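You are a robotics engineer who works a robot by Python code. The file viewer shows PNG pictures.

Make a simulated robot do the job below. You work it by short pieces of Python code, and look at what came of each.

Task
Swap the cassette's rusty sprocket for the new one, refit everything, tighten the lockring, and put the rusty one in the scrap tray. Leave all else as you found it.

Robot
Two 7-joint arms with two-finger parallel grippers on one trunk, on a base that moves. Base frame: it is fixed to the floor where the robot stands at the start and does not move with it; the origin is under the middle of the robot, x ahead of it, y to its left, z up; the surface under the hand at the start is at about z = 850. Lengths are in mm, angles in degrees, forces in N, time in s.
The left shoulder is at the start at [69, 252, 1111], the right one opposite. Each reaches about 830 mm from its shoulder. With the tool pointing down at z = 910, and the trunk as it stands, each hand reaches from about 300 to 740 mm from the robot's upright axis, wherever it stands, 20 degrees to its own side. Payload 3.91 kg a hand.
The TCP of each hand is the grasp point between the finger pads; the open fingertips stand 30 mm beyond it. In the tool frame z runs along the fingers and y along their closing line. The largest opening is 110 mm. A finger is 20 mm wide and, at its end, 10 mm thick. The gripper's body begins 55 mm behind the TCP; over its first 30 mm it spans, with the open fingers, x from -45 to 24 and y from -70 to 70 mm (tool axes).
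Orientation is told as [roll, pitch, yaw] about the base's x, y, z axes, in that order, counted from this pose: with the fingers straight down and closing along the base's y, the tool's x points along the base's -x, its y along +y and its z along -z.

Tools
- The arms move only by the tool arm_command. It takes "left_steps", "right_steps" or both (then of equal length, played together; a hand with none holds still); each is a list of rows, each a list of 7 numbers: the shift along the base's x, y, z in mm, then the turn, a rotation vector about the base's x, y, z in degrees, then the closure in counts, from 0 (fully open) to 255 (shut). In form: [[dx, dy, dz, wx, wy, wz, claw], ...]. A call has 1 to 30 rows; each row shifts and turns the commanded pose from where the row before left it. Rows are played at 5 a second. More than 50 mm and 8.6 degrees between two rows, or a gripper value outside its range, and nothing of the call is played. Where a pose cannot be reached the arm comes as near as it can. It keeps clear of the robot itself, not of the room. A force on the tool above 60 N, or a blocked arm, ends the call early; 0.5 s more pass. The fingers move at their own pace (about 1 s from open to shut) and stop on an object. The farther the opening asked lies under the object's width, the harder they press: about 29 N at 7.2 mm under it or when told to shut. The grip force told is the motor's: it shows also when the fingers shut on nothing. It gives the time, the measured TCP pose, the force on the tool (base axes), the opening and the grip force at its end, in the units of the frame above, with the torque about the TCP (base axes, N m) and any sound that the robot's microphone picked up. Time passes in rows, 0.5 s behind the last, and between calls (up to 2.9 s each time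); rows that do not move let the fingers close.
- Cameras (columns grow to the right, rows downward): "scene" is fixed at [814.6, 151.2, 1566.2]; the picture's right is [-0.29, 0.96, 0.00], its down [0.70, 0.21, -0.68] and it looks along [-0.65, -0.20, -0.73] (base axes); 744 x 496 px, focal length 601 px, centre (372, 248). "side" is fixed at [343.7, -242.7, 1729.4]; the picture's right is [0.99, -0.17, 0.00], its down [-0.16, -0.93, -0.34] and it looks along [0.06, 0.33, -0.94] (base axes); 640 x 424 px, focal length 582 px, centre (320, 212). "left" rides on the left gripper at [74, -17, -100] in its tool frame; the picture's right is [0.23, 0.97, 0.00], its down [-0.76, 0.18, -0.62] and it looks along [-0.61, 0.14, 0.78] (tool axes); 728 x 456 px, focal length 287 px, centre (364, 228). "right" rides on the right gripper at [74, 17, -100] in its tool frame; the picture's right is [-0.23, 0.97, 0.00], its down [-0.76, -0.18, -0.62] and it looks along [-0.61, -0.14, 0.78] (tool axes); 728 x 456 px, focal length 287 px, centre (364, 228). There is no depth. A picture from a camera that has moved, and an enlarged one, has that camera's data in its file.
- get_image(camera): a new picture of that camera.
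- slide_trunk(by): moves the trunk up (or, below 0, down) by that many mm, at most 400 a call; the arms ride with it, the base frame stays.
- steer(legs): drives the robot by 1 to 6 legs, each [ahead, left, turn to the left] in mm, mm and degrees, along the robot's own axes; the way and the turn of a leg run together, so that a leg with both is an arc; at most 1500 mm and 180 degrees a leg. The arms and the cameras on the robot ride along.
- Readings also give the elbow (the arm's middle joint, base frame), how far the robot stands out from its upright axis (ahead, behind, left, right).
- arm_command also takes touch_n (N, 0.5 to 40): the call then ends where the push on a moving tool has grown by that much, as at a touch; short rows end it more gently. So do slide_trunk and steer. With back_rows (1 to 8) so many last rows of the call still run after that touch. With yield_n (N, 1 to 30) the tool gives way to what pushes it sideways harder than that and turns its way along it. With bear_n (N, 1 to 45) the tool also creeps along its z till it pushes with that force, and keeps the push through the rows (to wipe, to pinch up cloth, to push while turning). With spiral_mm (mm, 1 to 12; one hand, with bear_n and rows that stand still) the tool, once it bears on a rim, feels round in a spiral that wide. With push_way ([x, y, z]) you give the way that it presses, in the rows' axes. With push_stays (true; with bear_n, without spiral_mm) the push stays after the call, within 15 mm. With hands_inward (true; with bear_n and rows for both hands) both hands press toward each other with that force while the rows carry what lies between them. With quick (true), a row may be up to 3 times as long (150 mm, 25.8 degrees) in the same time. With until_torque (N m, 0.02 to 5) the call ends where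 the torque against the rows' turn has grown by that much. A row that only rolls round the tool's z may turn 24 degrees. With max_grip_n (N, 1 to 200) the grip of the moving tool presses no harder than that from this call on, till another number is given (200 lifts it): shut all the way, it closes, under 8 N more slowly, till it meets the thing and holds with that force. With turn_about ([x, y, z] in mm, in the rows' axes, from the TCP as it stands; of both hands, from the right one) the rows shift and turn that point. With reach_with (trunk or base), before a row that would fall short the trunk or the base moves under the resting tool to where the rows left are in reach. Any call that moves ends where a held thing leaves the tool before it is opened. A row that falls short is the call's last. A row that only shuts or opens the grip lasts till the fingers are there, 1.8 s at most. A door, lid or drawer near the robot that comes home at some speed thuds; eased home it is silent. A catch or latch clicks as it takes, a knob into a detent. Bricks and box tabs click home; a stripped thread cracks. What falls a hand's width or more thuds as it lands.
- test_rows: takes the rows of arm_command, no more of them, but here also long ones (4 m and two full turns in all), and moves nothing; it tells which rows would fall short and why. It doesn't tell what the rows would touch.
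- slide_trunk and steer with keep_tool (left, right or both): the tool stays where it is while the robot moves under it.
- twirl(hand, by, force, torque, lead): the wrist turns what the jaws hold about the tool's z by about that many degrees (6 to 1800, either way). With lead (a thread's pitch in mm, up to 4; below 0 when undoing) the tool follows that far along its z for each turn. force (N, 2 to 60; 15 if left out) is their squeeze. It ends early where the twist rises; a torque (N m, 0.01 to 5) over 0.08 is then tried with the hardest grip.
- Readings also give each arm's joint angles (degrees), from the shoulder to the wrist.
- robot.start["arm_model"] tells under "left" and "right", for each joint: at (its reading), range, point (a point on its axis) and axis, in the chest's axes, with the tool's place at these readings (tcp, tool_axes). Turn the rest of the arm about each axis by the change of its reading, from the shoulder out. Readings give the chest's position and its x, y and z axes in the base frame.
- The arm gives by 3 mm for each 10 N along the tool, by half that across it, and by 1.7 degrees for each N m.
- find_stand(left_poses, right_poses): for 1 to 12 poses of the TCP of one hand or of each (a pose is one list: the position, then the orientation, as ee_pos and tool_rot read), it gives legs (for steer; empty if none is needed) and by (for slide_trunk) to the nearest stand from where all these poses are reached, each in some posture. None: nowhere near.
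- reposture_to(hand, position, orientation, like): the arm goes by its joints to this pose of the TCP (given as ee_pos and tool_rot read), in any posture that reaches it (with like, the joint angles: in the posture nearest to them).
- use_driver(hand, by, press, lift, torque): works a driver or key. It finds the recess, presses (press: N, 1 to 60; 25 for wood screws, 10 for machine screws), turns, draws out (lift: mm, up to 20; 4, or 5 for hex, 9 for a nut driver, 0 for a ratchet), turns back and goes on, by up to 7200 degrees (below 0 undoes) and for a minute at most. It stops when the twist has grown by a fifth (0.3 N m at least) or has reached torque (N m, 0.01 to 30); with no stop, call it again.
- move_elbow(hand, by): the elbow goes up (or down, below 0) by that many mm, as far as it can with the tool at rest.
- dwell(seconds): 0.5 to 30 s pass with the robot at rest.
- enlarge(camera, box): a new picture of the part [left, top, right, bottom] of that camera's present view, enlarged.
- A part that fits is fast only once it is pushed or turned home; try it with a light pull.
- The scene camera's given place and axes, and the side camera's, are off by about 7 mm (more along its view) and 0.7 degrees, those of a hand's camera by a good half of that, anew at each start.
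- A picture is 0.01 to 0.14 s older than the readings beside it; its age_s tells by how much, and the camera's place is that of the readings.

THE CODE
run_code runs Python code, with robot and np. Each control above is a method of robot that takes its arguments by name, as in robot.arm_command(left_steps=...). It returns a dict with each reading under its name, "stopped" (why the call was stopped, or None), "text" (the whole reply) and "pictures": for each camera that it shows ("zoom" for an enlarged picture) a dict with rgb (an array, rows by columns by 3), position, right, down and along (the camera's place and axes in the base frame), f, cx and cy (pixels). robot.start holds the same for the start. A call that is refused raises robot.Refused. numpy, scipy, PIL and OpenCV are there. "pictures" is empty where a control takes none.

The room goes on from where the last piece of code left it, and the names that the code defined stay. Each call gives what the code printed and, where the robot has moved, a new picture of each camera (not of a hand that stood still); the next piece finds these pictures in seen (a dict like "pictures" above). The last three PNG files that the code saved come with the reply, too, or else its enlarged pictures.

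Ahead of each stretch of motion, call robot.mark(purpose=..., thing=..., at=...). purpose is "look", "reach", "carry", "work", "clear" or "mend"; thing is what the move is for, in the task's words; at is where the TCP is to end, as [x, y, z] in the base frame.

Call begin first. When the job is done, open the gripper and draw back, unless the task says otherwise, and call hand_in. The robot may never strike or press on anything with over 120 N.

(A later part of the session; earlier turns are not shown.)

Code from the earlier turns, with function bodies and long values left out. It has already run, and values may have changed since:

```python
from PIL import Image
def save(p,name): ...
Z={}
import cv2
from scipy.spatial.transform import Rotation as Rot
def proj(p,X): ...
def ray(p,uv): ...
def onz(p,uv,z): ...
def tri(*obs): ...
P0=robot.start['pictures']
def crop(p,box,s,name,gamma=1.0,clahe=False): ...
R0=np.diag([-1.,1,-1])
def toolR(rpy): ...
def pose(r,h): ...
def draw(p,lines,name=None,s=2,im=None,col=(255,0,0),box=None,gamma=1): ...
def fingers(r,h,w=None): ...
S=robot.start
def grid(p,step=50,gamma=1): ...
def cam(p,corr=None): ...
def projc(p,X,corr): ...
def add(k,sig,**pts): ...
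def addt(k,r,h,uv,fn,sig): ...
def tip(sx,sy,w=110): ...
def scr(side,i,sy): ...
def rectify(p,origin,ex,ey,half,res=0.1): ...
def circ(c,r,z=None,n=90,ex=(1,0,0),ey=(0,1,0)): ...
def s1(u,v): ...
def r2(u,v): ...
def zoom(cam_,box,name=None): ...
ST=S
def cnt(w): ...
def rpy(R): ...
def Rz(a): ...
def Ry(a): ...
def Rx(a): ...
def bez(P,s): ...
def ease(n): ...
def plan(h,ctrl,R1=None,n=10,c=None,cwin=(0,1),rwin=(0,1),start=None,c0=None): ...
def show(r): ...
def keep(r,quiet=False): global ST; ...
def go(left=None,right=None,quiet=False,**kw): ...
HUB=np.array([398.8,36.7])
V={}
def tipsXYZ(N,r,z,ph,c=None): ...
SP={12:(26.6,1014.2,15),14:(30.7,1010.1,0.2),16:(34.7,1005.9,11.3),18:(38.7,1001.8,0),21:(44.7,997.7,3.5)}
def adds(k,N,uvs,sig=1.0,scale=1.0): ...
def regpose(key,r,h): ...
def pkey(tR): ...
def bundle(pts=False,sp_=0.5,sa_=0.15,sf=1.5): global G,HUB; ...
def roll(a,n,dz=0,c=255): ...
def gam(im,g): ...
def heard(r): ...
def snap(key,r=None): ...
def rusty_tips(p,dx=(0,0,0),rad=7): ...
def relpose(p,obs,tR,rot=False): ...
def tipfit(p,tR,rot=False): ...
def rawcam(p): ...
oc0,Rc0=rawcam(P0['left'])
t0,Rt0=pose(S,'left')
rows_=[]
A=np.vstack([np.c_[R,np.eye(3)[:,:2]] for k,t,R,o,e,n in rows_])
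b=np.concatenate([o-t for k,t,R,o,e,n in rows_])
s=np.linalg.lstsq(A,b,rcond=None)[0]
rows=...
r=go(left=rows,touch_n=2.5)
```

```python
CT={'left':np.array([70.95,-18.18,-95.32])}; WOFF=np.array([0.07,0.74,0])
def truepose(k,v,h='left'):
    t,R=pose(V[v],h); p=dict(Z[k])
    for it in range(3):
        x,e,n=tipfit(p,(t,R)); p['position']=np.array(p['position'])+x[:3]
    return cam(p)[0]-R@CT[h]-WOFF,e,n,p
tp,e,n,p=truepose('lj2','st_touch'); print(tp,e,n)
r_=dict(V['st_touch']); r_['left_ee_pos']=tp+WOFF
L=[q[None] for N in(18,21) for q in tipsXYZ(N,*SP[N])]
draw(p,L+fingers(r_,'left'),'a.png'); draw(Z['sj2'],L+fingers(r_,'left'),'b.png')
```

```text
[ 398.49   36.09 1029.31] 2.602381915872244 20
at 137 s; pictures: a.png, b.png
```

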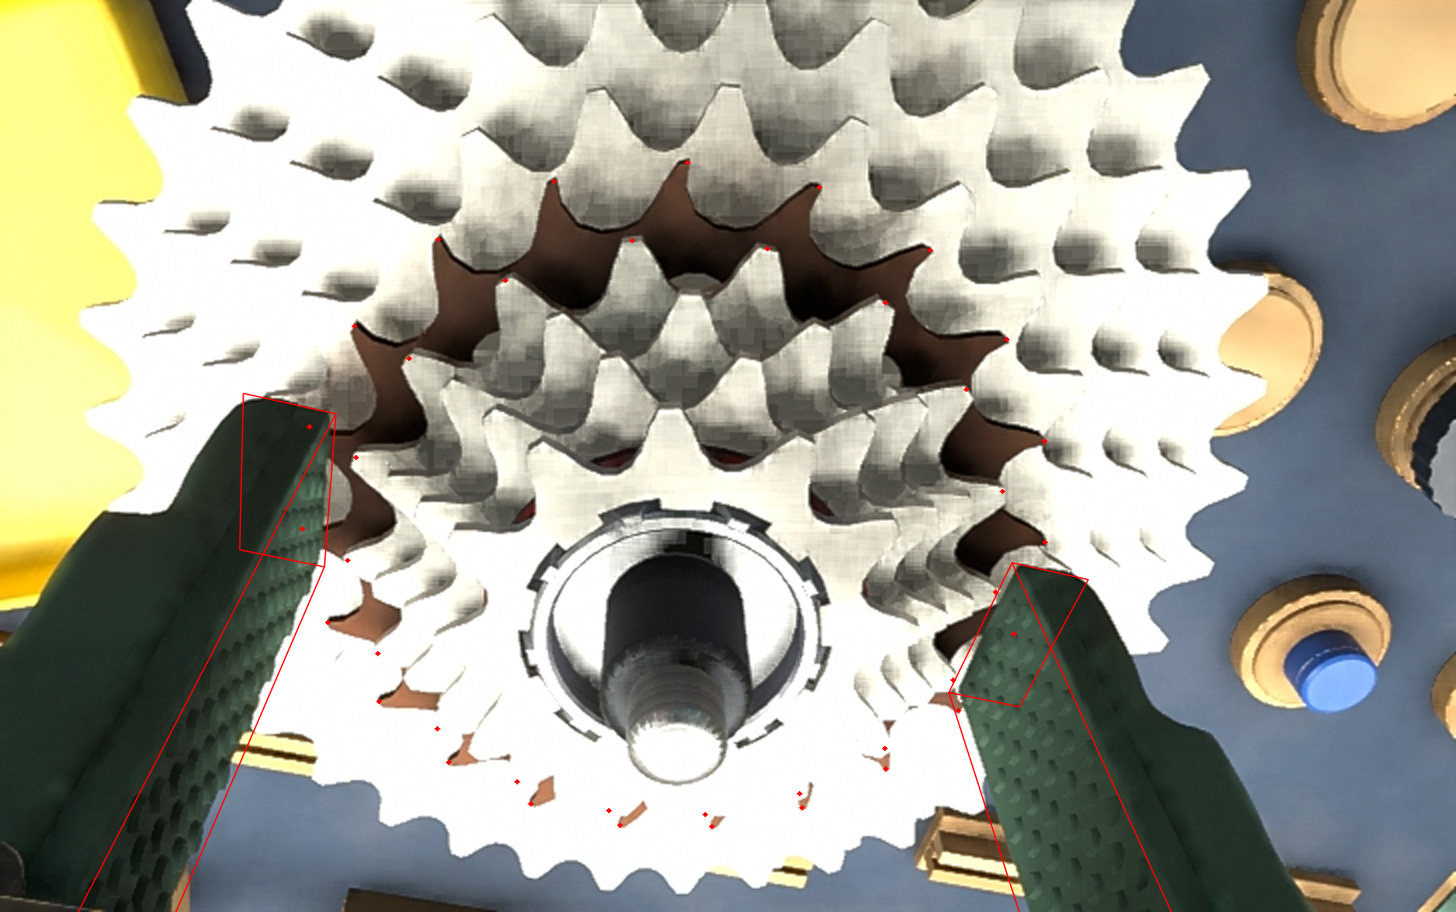

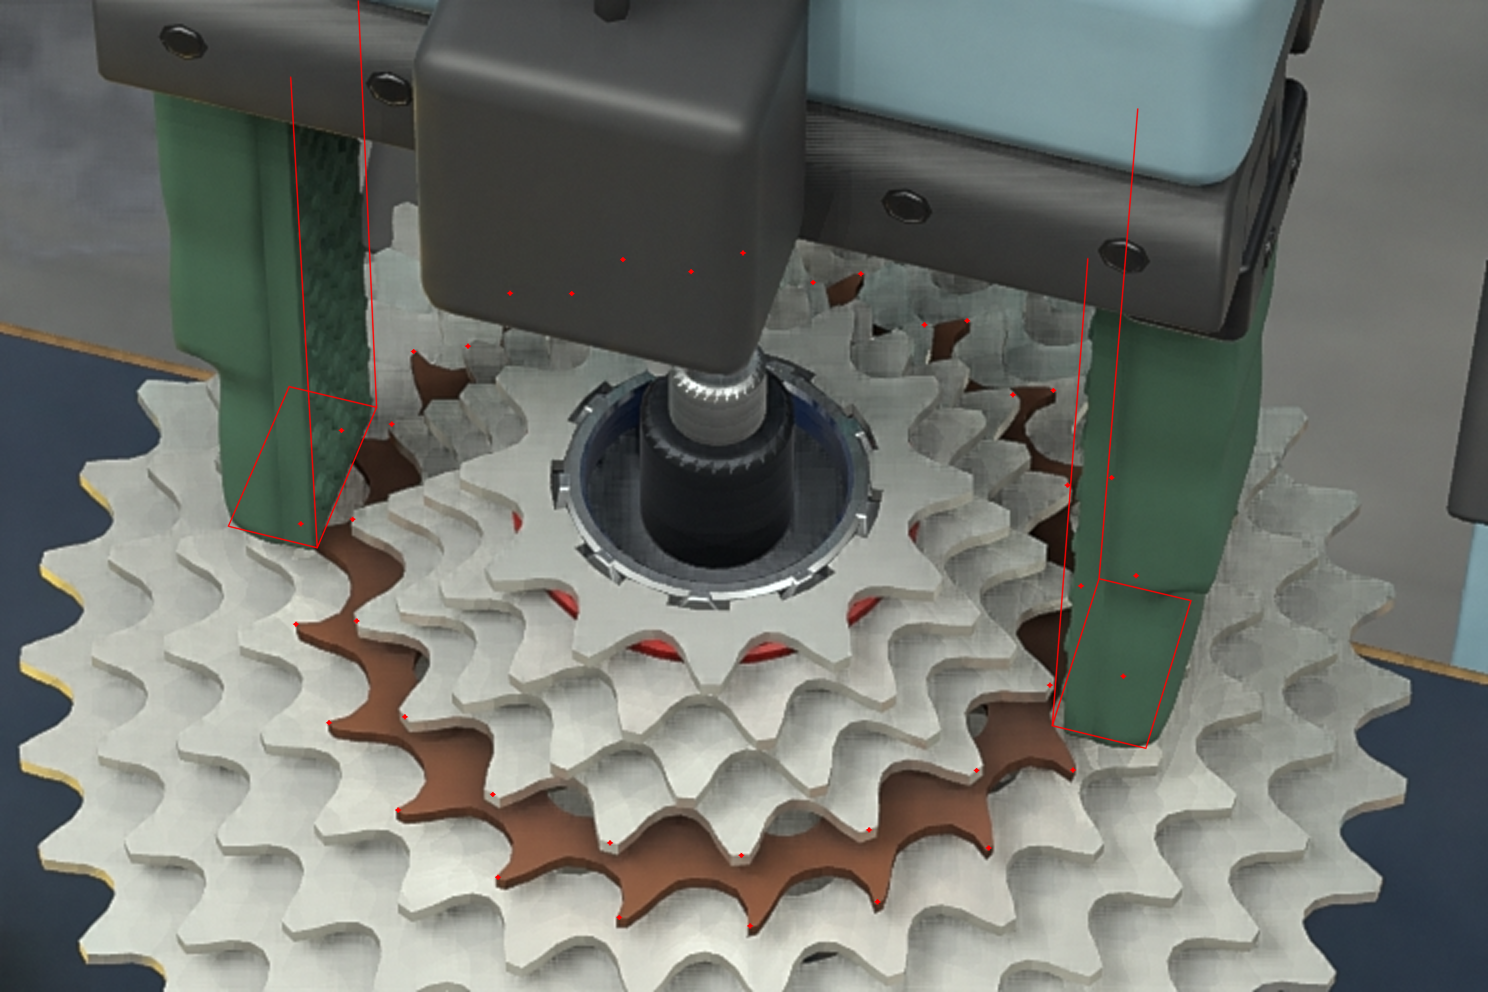

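```python
r=keep(robot.dwell(seconds=1.0)); heard(r)
```

```text
L [397.5, 36.4, 1028.9] [0.1, -0.2, -0.2] F [0.5, 1.1, 0.2] M [-0.01, -0.01, 0.02] w 80.6 g 0.0 J [133.5, 21.1, -87.8, 112.2, 105.8, -91.7, 91.5]
R [407.8, -141.1, 1167.6] [-0.1, 0.0, 0.0] F [0.0, -0.3, -0.7] M [-0.01, 0.0, 0.0] w 109.9 g 0.0 J [136.3, 32.9, -68.1, 106.6, -64.5, 114.5, -97.7]
t 137.8 stopped: None
['left_mean force: [0.2, 0.03, 0.89]', 'right_mean force: [0.31, -0.15, 0.25]']
at 138 s; pictures: scene, side
```

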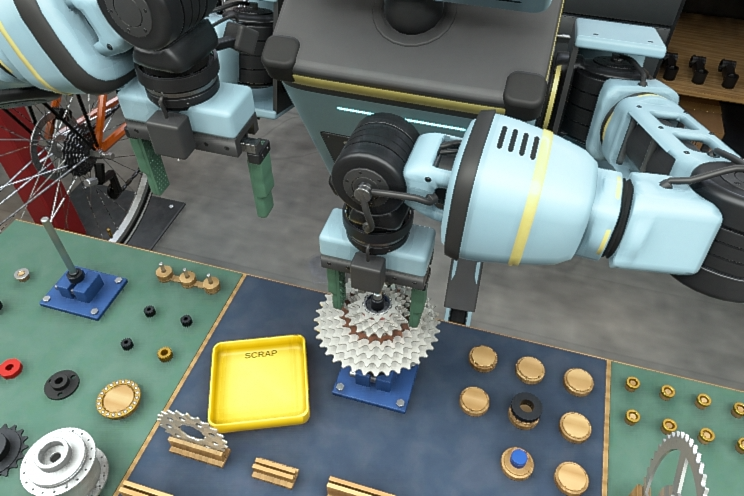

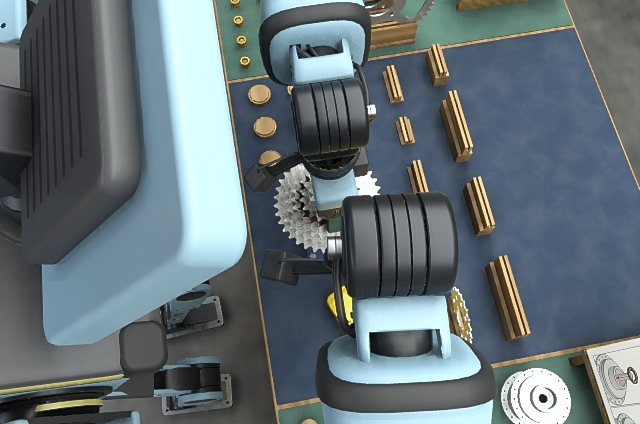

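```python
r=go(left=[[0.1,0.8,0.4,0,0,0.1,cnt(81)],[0,0,0,0,0,0,255],[0,0,0,0,0,0,255],[0,0,0,0,0,0,255],[0,0,0,0,0,0,255]]); heard(r); snap('st_grip')
zoom('left',[250,50,510,270],'lj3'); zoom('scene',[325,260,435,350],'sj3'); zoom('left',[200,0,560,280],'lj3w')
print(truepose('lj3','st_grip')[:3])
```

```text
L [399.6, 37.2, 1027.7] [0.1, -0.2, -0.2] F [-0.8, 0.3, 0.5] M [-0.01, 0.02, 0.02] w 74.8 g 29.1 J [133.5, 21.3, -87.8, 112.2, 105.8, -91.7, 91.3]
R [407.8, -141.2, 1167.6] [-0.1, 0.0, 0.0] F [-0.2, 0.1, 0.5] M [-0.03, 0.03, -0.01] w 109.9 g 0.1 J [136.3, 32.9, -68.1, 106.6, -64.5, 114.5, -97.7]
t 139.1 stopped: None
['left_mean force: [0.31, -0.51, 0.23]', 'right_mean force: [-0.05, -0.04, -0.21]']
(array([ 399.17,   37.16, 1029.2 ]), np.float64(0.9079592179040258), 17)
at 139 s; pictures: scene, left, side, 152_zoom.png, 153_zoom.png, 154_zoom.png
```

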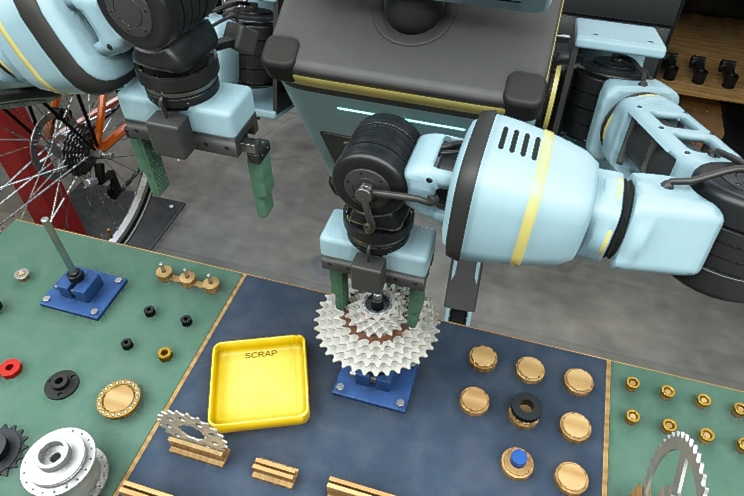

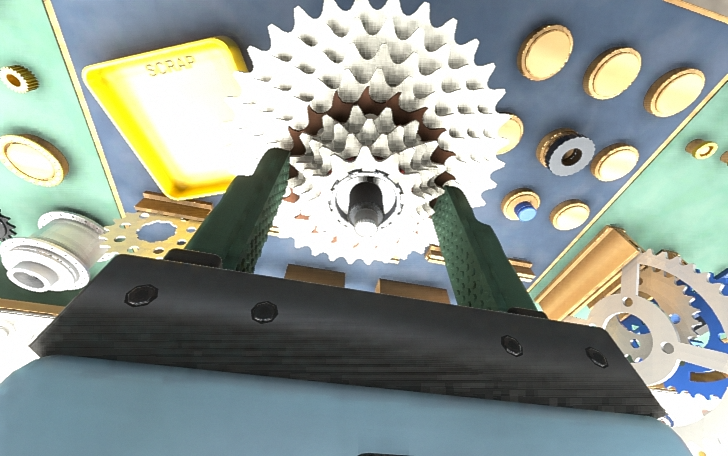

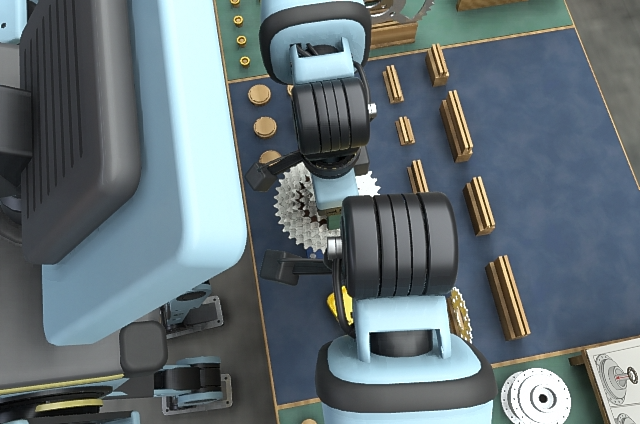

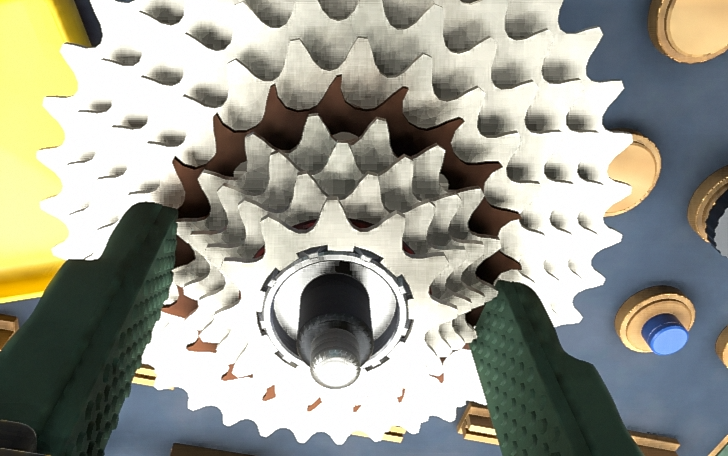

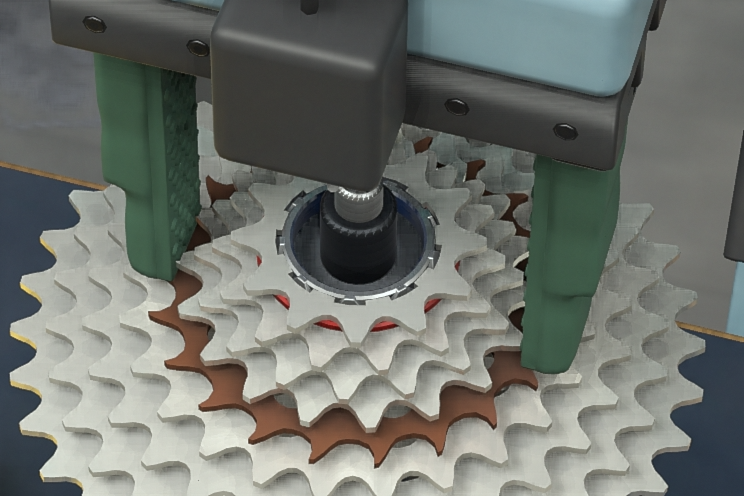

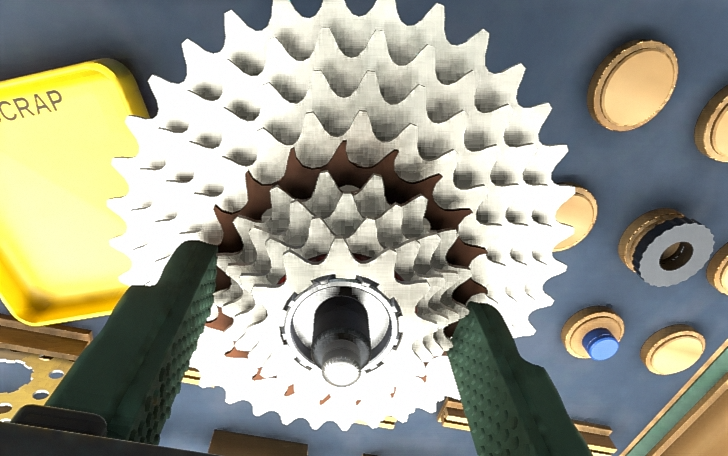

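```python
WAIT=np.array([400,270,1070])
robot.mark(purpose='carry',thing='the four sprockets above the rusty one',at=WAIT.tolist())
r=go(left=[[0,0,d,0,0,0,255] for d in(0.7,1.3,2,2,2,2,2,2,2,1.3,0.7)],touch_n=10); heard(r); snap('st_up1')
zoom('left',[250,50,510,270],'lj4'); zoom('scene',[325,250,435,340],'sj4'); zoom('left',[200,0,560,280],'lj4w')
```

```text
L [398.1, 39.0, 1047.8] [0.1, -0.2, -0.2] F [-0.1, 0.2, -2.1] M [0.02, -0.02, 0.02] w 74.8 g 28.9 J [134.9, 21.3, -86.2, 111.2, 107.8, -93.4, 90.9]
R [407.8, -141.2, 1167.6] [-0.1, 0.0, 0.0] F [-0.5, 0.1, -0.7] M [0.01, -0.01, -0.01] w 109.9 g 0.0 J [136.3, 32.9, -68.1, 106.6, -64.5, 114.5, -97.7]
t 141.7 stopped: None
[]
at 142 s; pictures: scene, left, side, 161_zoom.png, 162_zoom.png, 163_zoom.png
```

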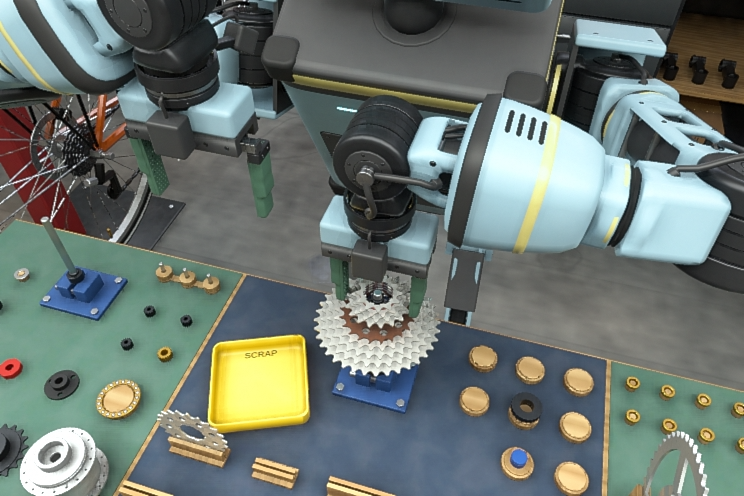

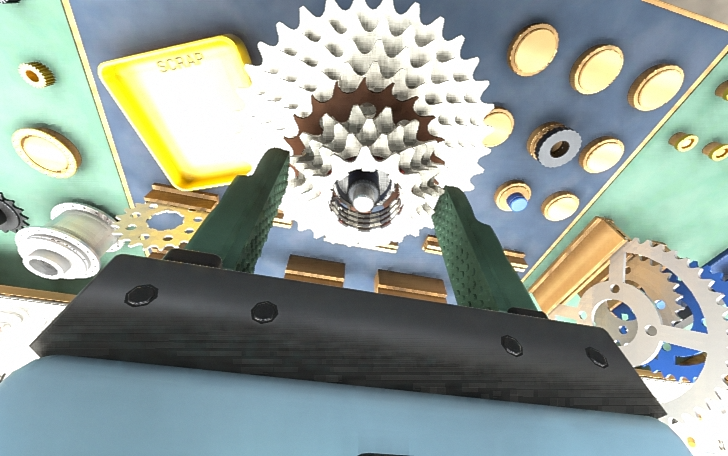

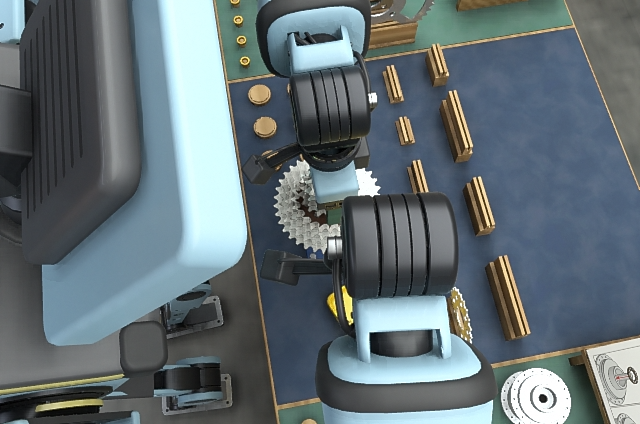

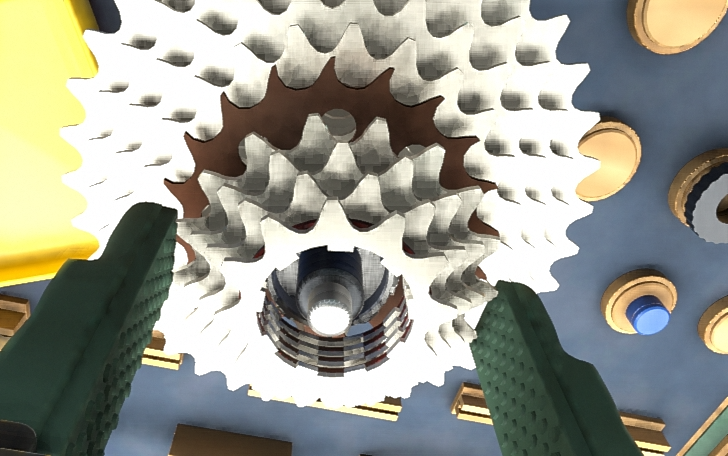

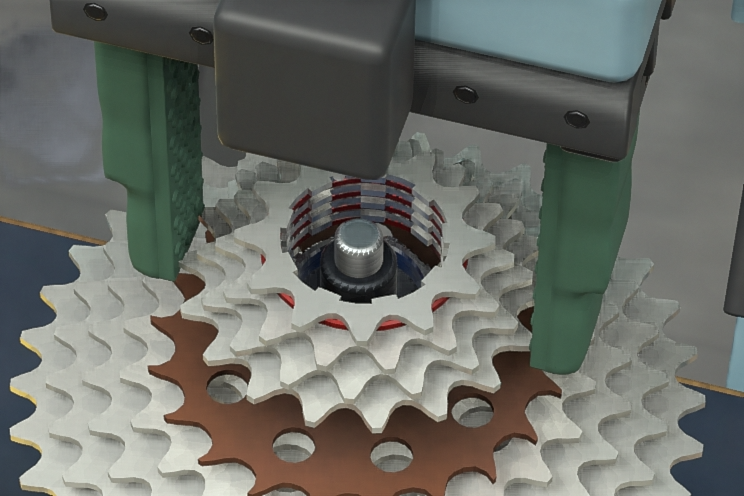

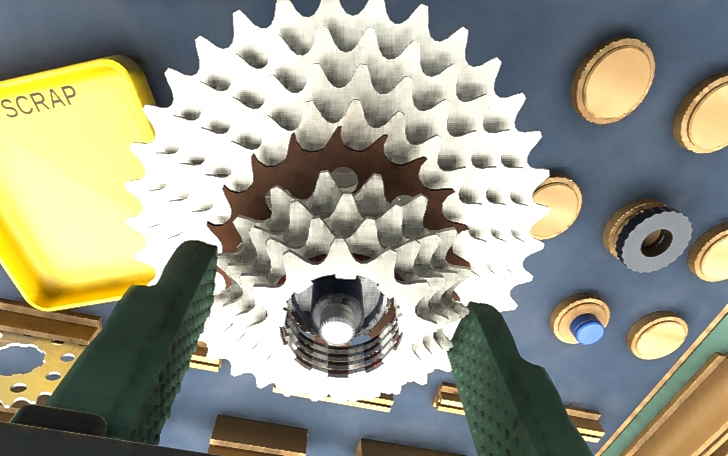

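```python
WAIT=np.array([399,230,1085])
robot.mark(purpose='carry',thing='the four sprockets above the rusty one',at=WAIT.tolist())
t,R=pose(ST,'left')
rows=plan('left',[t+[0,0,45],t+[0,0,55],t+[0,10,45],t+[0,120,38],t+[0,192,38]],None,n=22,c=255)
P=np.cumsum(np.array(rows)[:,:3],0); print(P[:12]); STACK_ROWS=rows
r=go(left=rows); heard(r); snap('st_wait')
zoom('left',[250,50,510,270],'lj5'); zoom('scene',[335,260,425,345],'sk1'); zoom('right',[520,0,680,120],'rk1')
```

```text
[[ 0.    0.    1.17]
 [ 0.    0.    4.65]
 [ 0.    0.01 10.37]
 [ 0.    0.11 18.22]
 [ 0.    0.68 28.01]
 [ 0.    4.05 38.95]
 [ 0.   15.43 44.7 ]
 [ 0.   29.77 45.39]
 [ 0.   45.1  44.75]
 [ 0.   61.06 43.72]
 [ 0.   77.36 42.6 ]
 [ 0.   93.65 41.53]]
L [399.6, 229.8, 1085.4] [0.1, -0.2, -0.2] F [-0.6, 0.4, -1.1] M [-0.02, 0.0, 0.0] w 74.8 g 28.9 J [136.3, 53.2, -80.7, 121.0, 111.7, -104.1, 71.3]
R [407.8, -141.1, 1167.6] [-0.1, 0.0, 0.0] F [0.5, 0.6, -0.2] M [-0.02, -0.01, -0.01] w 109.9 g 0.1 J [136.4, 32.9, -68.0, 106.6, -64.5, 114.6, -97.7]
t 146.4 stopped: None
[]
at 146 s; pictures: scene, left, side, 170_zoom.png, 171_zoom.png, 172_zoom.png
```

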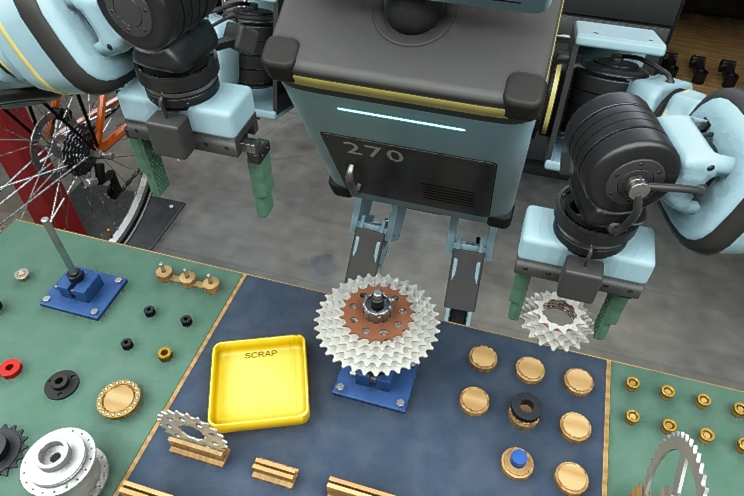

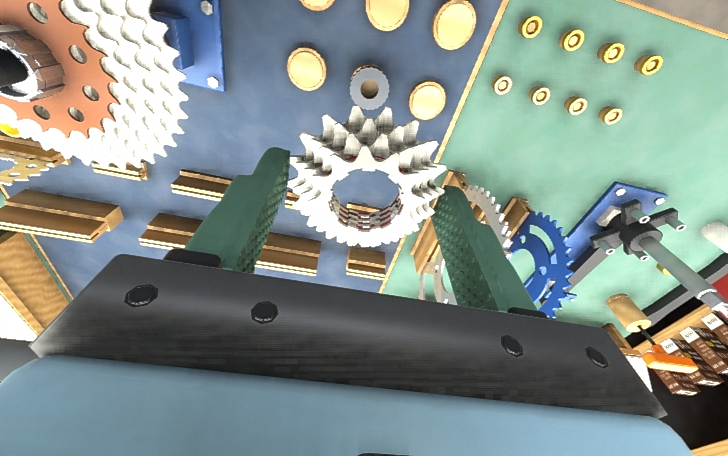

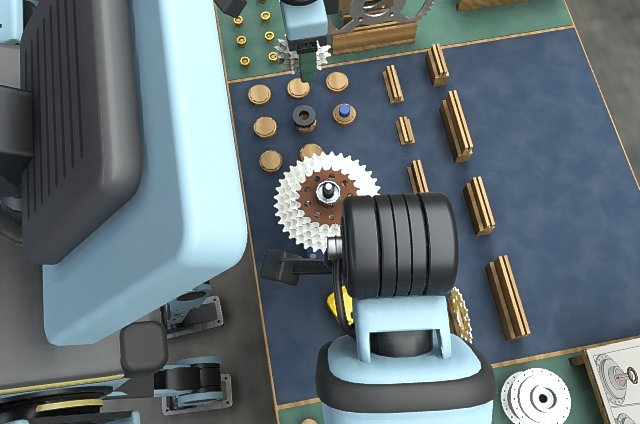

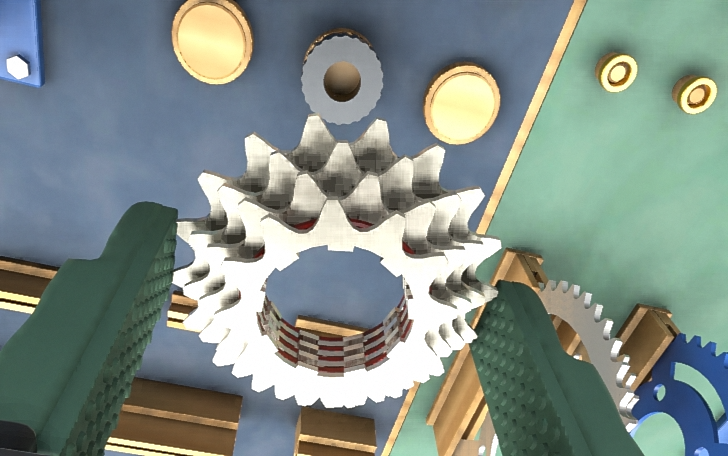

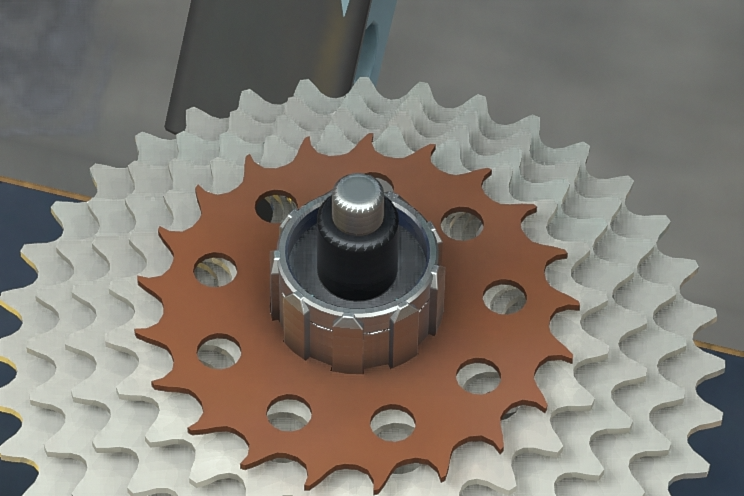

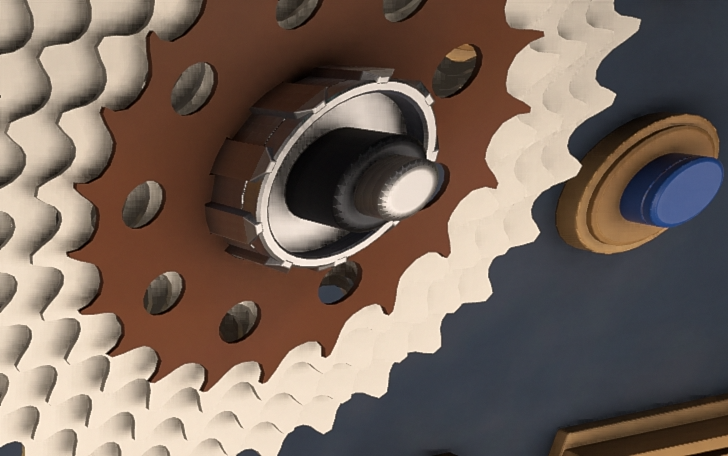

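```python
zoom('left',[320,160,420,240],'lj6'); zoom('scene',[510,280,610,360],'sk2'); zoom('side',[265,25,345,95],'dk2')
crop(Z['lj6'],[120,0,620,456],2,'a.png',gamma=0.7); crop(Z['sk2'],[150,30,600,450],2,'b.png',gamma=0.7); crop(Z['lj4'],[230,220,440,400],4.5,'c.png',gamma=0.7)
```

```text
at 146 s; pictures: a.png, b.png, c.png
```

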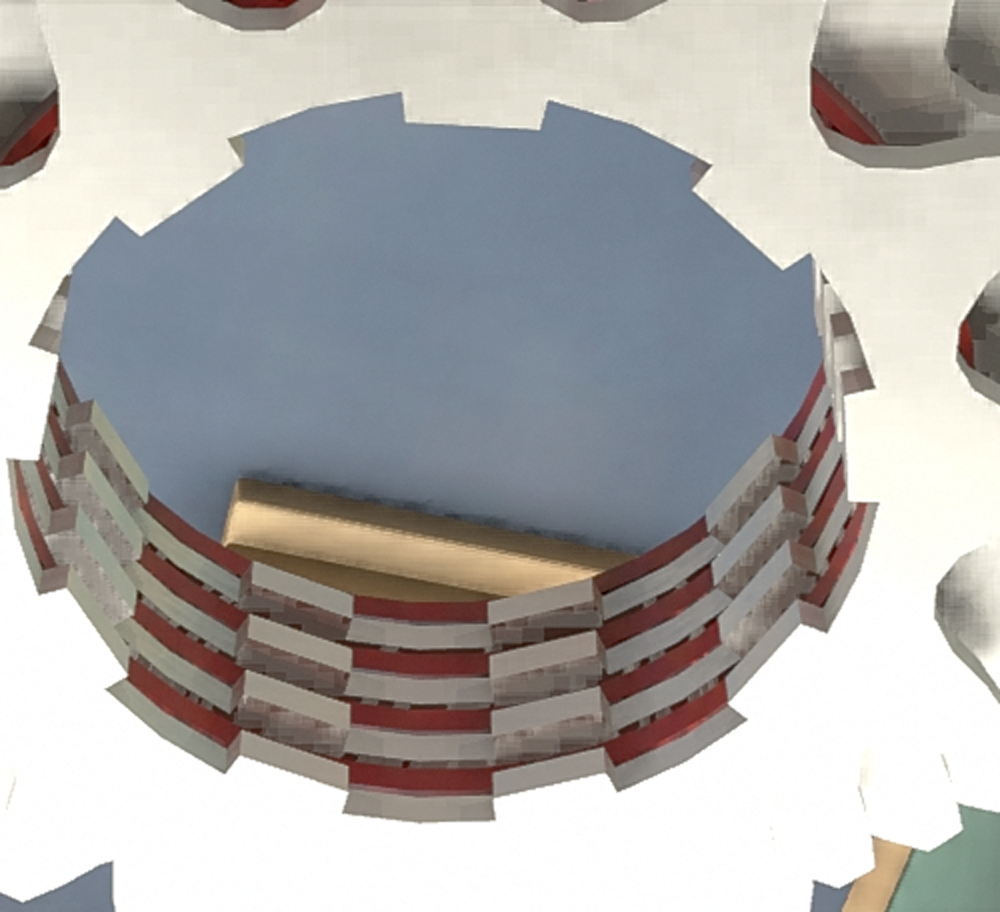

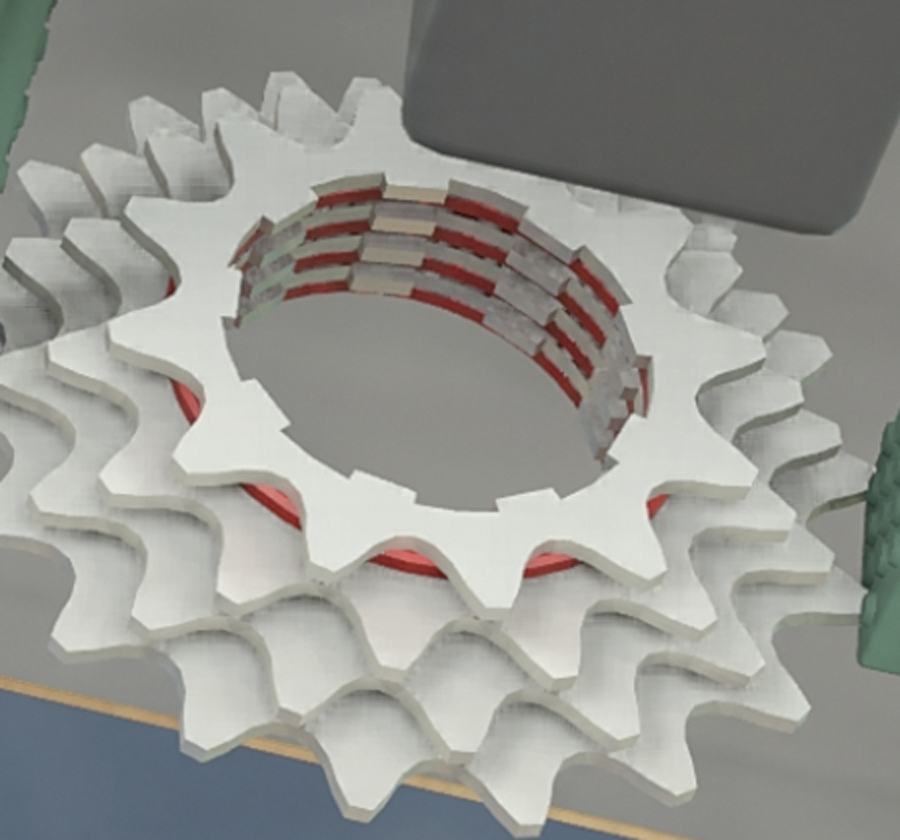

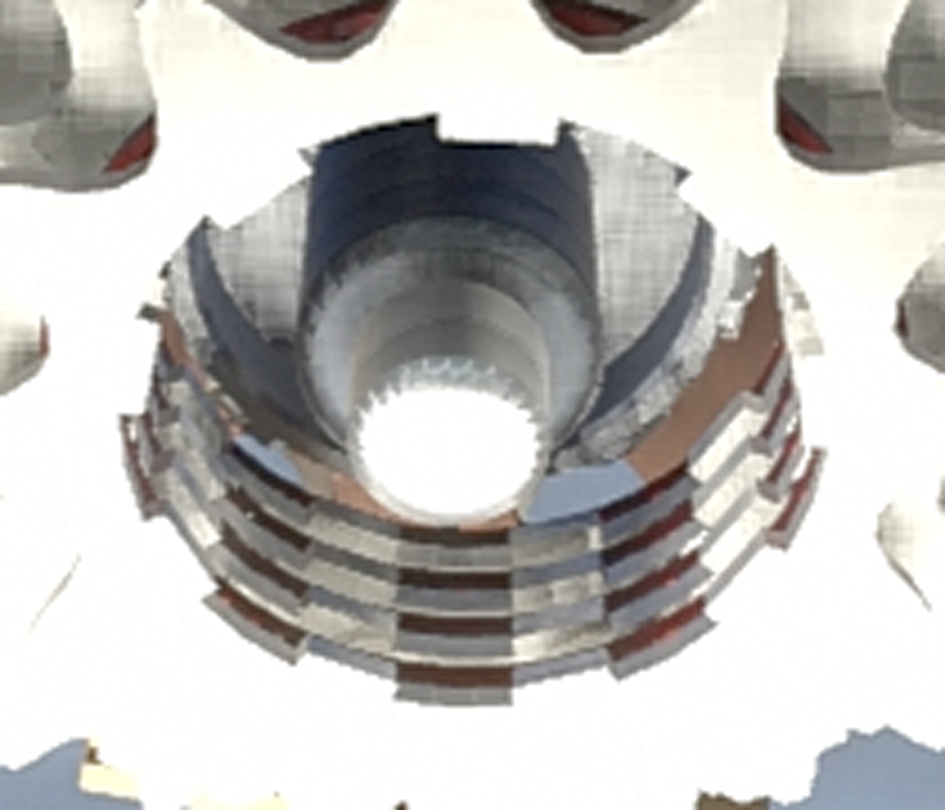

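```python
zoom('scene',[195,325,325,440],'stray'); zoom('right',[320,20,480,175],'rtray'); Z['rtray']['pk']='R0'
def sheet(p,z,c,half=110,res=0.3):
    im=rectify(p,[c[0],c[1],z],(0,1,0),(-1,0,0),half,res)
    for a in range(-100,101,20):
        q=int((a+half)/res); cv2.line(im,(q,0),(q,im.shape[0]),(255,255,255),1); cv2.line(im,(0,q),(im.shape[1],q),(255,255,255),1)
        cv2.putText(im,str(int(c[1]+a)),(q+2,12),0,0.4,(255,0,0),1); cv2.putText(im,str(int(c[0]+a)),(2,q-2),0,0.4,(255,0,0),1)
    return im
Image.fromarray(np.hstack([sheet(Z['stray'],872,(440,-110)),sheet(Z['rtray'],872,(440,-110))])).save('a.png')
def rel(seq,h='right'):
    t0,Ra=pose(ST,h); out=[]
    for t,R,c,n in seq:
        rv=Rot.from_matrix(R@Ra.T).as_rotvec(degrees=True)
        out+=[list((np.array(t)-t0)/n)+list(rv/n)+[c]]*n; t0,Ra=np.array(t,float),R
    return out
AL=12
def Rins(az): return Rz(az-180)@Ry(90-AL)@R0
Rrack=Ry(-AL)@R0
off=np.array([-4,0,19.])
NEW=np.array([557.2,-143.6,899])
for az in(60,100,140):
    Ri=Rins(az); ti=np.array([*HUB,1004])-Ri@off
    seq=[((*HUB,1080),R0,30,1),((*HUB,1024),R0,30,1),((*HUB,1080),R0,30,1),((440,-110,1050),R0,30,1),((440,-110,890),R0,30,1),((500,-130,980),R0,30,1),(NEW-Rrack@off,Rrack,30,1),(NEW-Rrack@off+[0,0,80],Rrack,30,1),(ti+[40,-80,60],Ri,30,8),(ti+[0,0,50],Ri,30,2),(ti,Ri,30,1),(ti+[0,0,20]-80*Ri[:,2],Ri,30,1)]
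    print(az,Ri[:,2],Ri[:,0],Ri[:,1],robot.test_rows(right_steps=rel(seq))['text'])
```

```text
60 [ 0.49  0.85 -0.21] [0.1  0.18 0.98] [ 0.87 -0.5   0.  ] right hand would fall short: row 20 (row 20: joint 4 at its end (1 is at the shoulder); short by 77.0 mm and 0.0 degrees; the last pose is in reach with the trunk moved by 100.0 mm; with reach_with the robot looks for a place from which the rows are in reach)
100 [-0.17  0.96 -0.21] [-0.04  0.2   0.98] [0.98 0.17 0.  ] every row is in reach
140 [-0.75  0.63 -0.21] [-0.16  0.13  0.98] [0.64 0.77 0.  ] every row is in reach
at 146 s; pictures: scene, side, a.png
```

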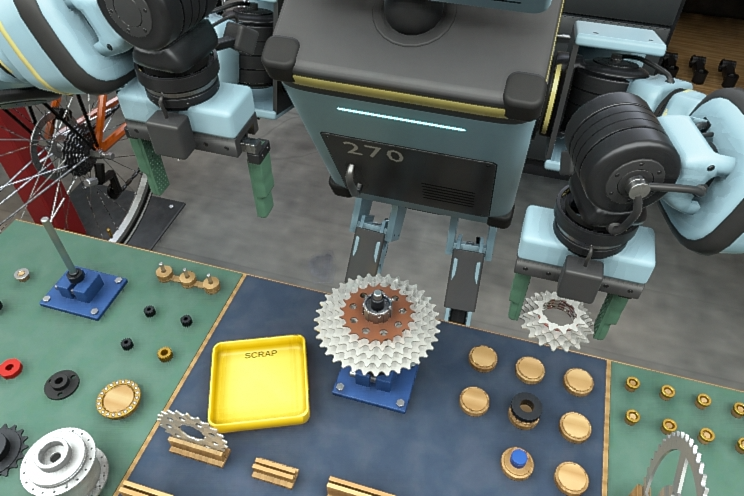

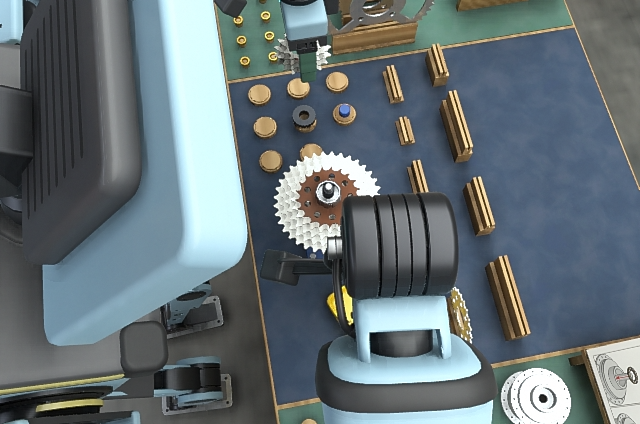

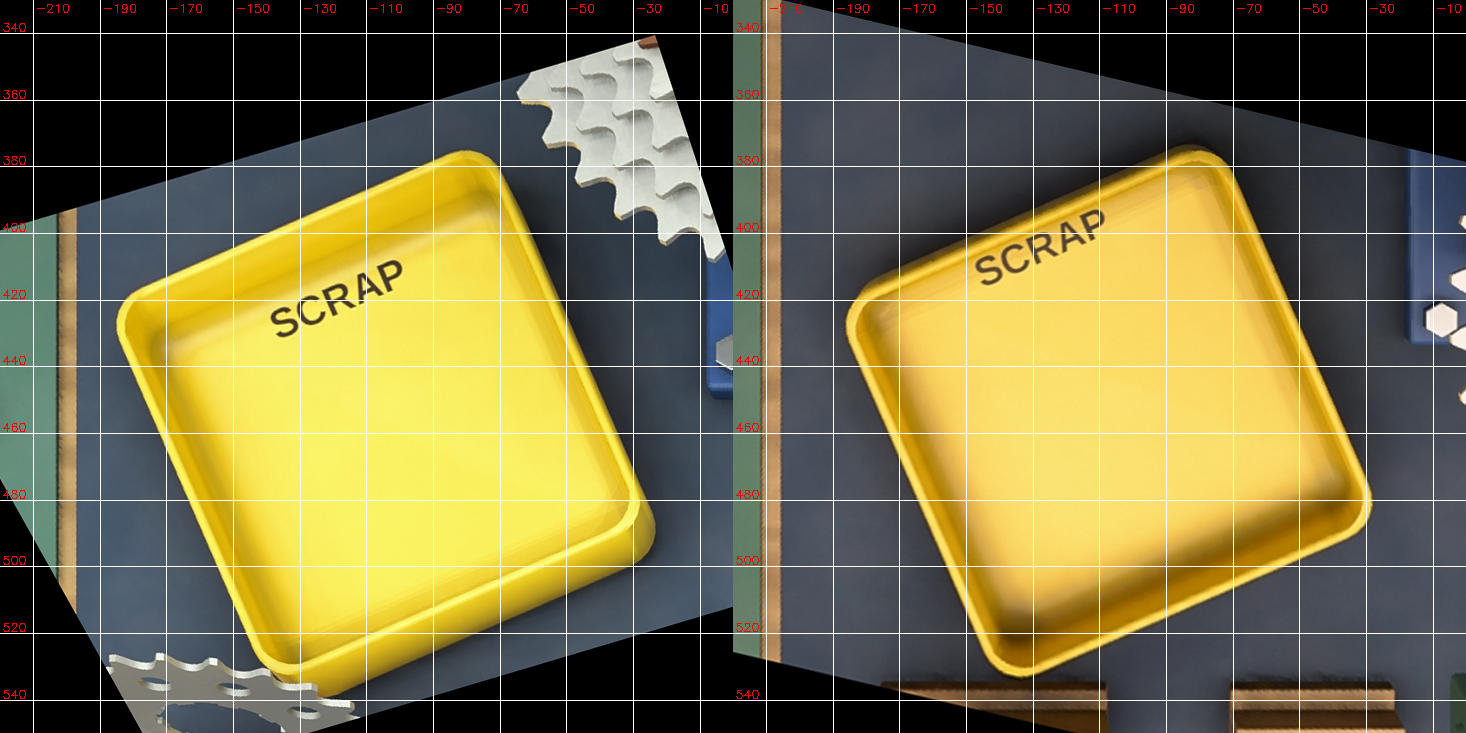

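```python
for h in('left','right'):
    t,R=pose(S,h); print(h,R.T@(cam(P0[h])[0]-t))
t,R=pose(S,'right'); CT['right']=R.T@(cam(P0['right'])[0]-t)
robot.mark(purpose='reach',thing='rusty sprocket',at=[398.7,37.2,1024])
rows=plan('right',[(404,-60,1150),(398.7,37.2,1130),(398.7,37.2,1042)],R0,n=13,c=cnt(96))
r=go(right=rows); snap('ru_over')
zoom('right',[220,40,480,270],'rl1'); zoom('scene',[325,250,435,350],'sl1')
print(truepose('rl1','ru_over','right')[:3])
```

```text
left [ 70.81 -17.95 -95.28]
right [  76.37   15.38 -101.96]
L [399.5, 229.6, 1085.4] [0.1, -0.2, -0.2] F [-0.6, 0.1, -1.4] M [0.01, 0.01, 0.0] w 74.8 g 28.9 J [136.3, 53.2, -80.6, 121.0, 111.8, -104.1, 71.3]
R [399.8, 36.5, 1041.3] [-0.1, 0.0, 0.0] F [-0.3, -0.3, -0.2] M [-0.01, -0.02, -0.01] w 97.0 g 0.1 J [136.5, 8.3, -88.8, 100.6, -71.8, 90.4, -87.4]
t 149.5 stopped: None
(array([ 399.81,   37.78, 1041.15]), np.float64(1.2773952995145816), 21)
at 149 s; pictures: scene, right, side, 188_zoom.png, 189_zoom.png
```

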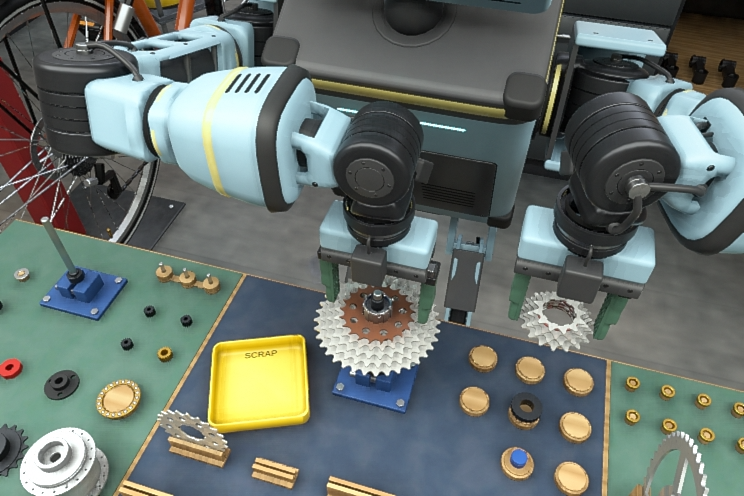

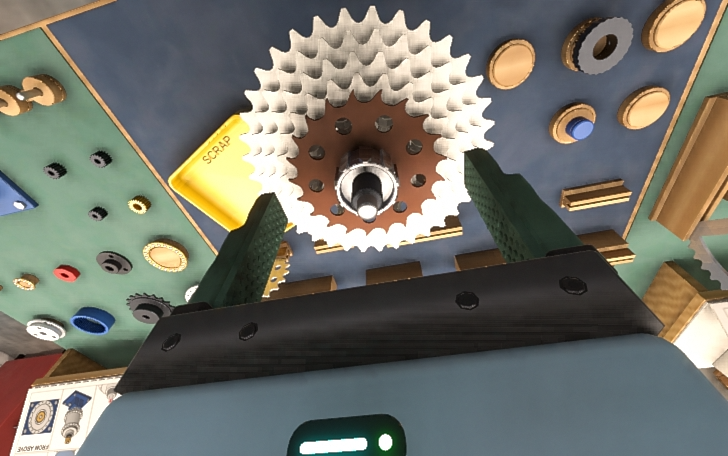

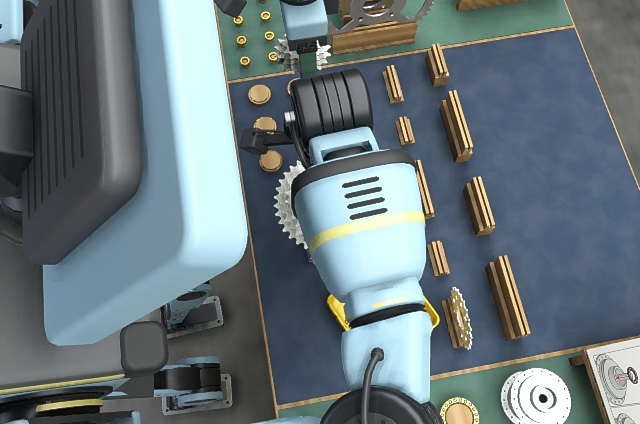

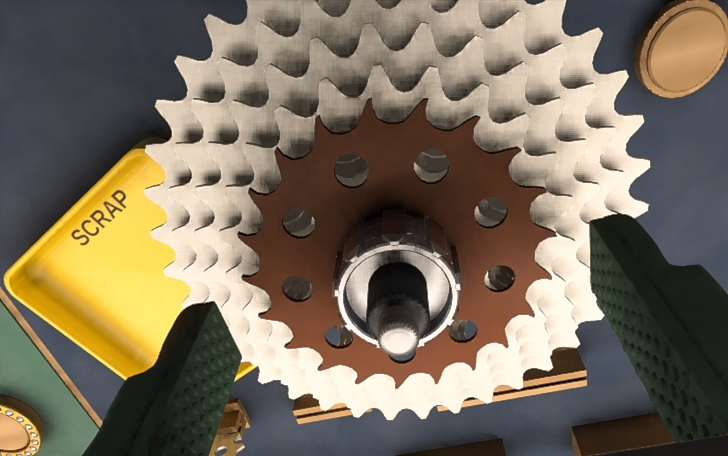

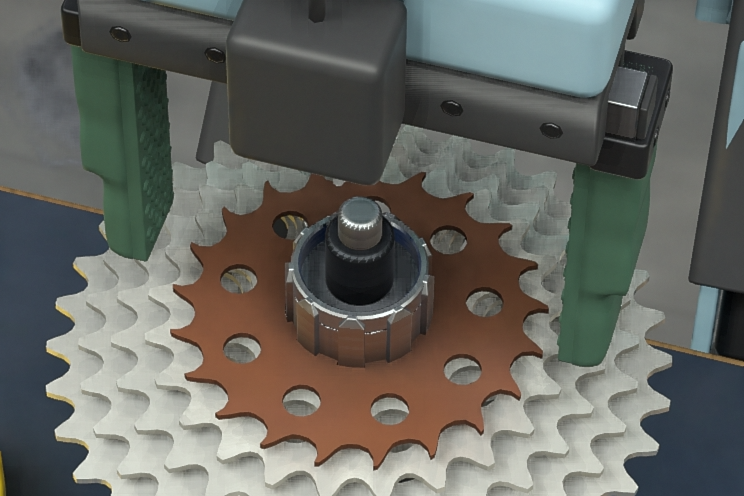

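```python
c=cnt(93.5)
rows=[[-0.6,-0.2,-4,0,0,0,c],[-0.4,-0.1,-4,0,0,0,c],[0,0,-3,0,0,0,c]]+[[0,0,-1.5,0,0,0,c]]*2+[[0,0,-1,0,0,0,c]]*6
r=go(right=rows,touch_n=2.5); heard(r); snap('ru_touch')
zoom('right',[220,40,480,270],'rl2'); tp=truepose('rl2','ru_touch','right')[:3]; print(tp)
if r['stopped'] and 1023<tp[0][2]<1026.5:
    r=go(right=[[0,0,0.4,0,0,0,c]]+[[0,0,0,0,0,0,255]]*3); heard(r); snap('ru_grip')
    zoom('right',[220,40,480,270],'rl3'); zoom('scene',[325,260,435,350],'sl3'); print(truepose('rl3','ru_grip','right')[:3])
```

```text
L [399.5, 229.6, 1085.4] [0.1, -0.2, -0.2] F [0.4, 0.0, -1.2] M [0.0, 0.0, 0.0] w 74.8 g 29.7 J [136.3, 53.2, -80.6, 121.0, 111.8, -104.1, 71.3]
R [397.9, 36.9, 1025.4] [-0.1, 0.0, 0.0] F [0.2, -0.8, 1.2] M [-0.02, -0.01, 0.01] w 94.1 g 0.0 J [135.0, 8.5, -89.9, 102.1, -73.5, 89.1, -86.5]
t 152.2 stopped: stopped in row 11 (right hand): the force on the tool changed by as much as was asked; the commanded pose now lies on the row's line, as far along as the tool got
[]
(array([ 398.2 ,   36.94, 1024.39]), np.float64(0.778994455490534), 21)
L [399.5, 229.6, 1085.4] [0.1, -0.2, -0.2] F [-0.1, -0.2, -0.9] M [-0.06, -0.01, -0.02] w 74.8 g 28.7 J [136.3, 53.2, -80.6, 121.0, 111.8, -104.1, 71.3]
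R [398.0, 37.1, 1025.5] [-0.1, 0.0, 0.0] F [0.6, -0.3, -0.1] M [-0.02, -0.02, -0.02] w 86.9 g 29.0 J [135.0, 8.5, -89.9, 102.0, -73.5, 89.1, -86.5]
t 153.2 stopped: None
['left_mean force: [-0.06, 0.26, -1.02]', 'right_mean force: [-0.08, -0.03, -0.16]']
(array([ 398.04,   37.13, 1024.5 ]), np.float64(2.674459438784071), 21)
at 153 s; pictures: scene, right, side, 196_zoom.png, 202_zoom.png, 203_zoom.png
```

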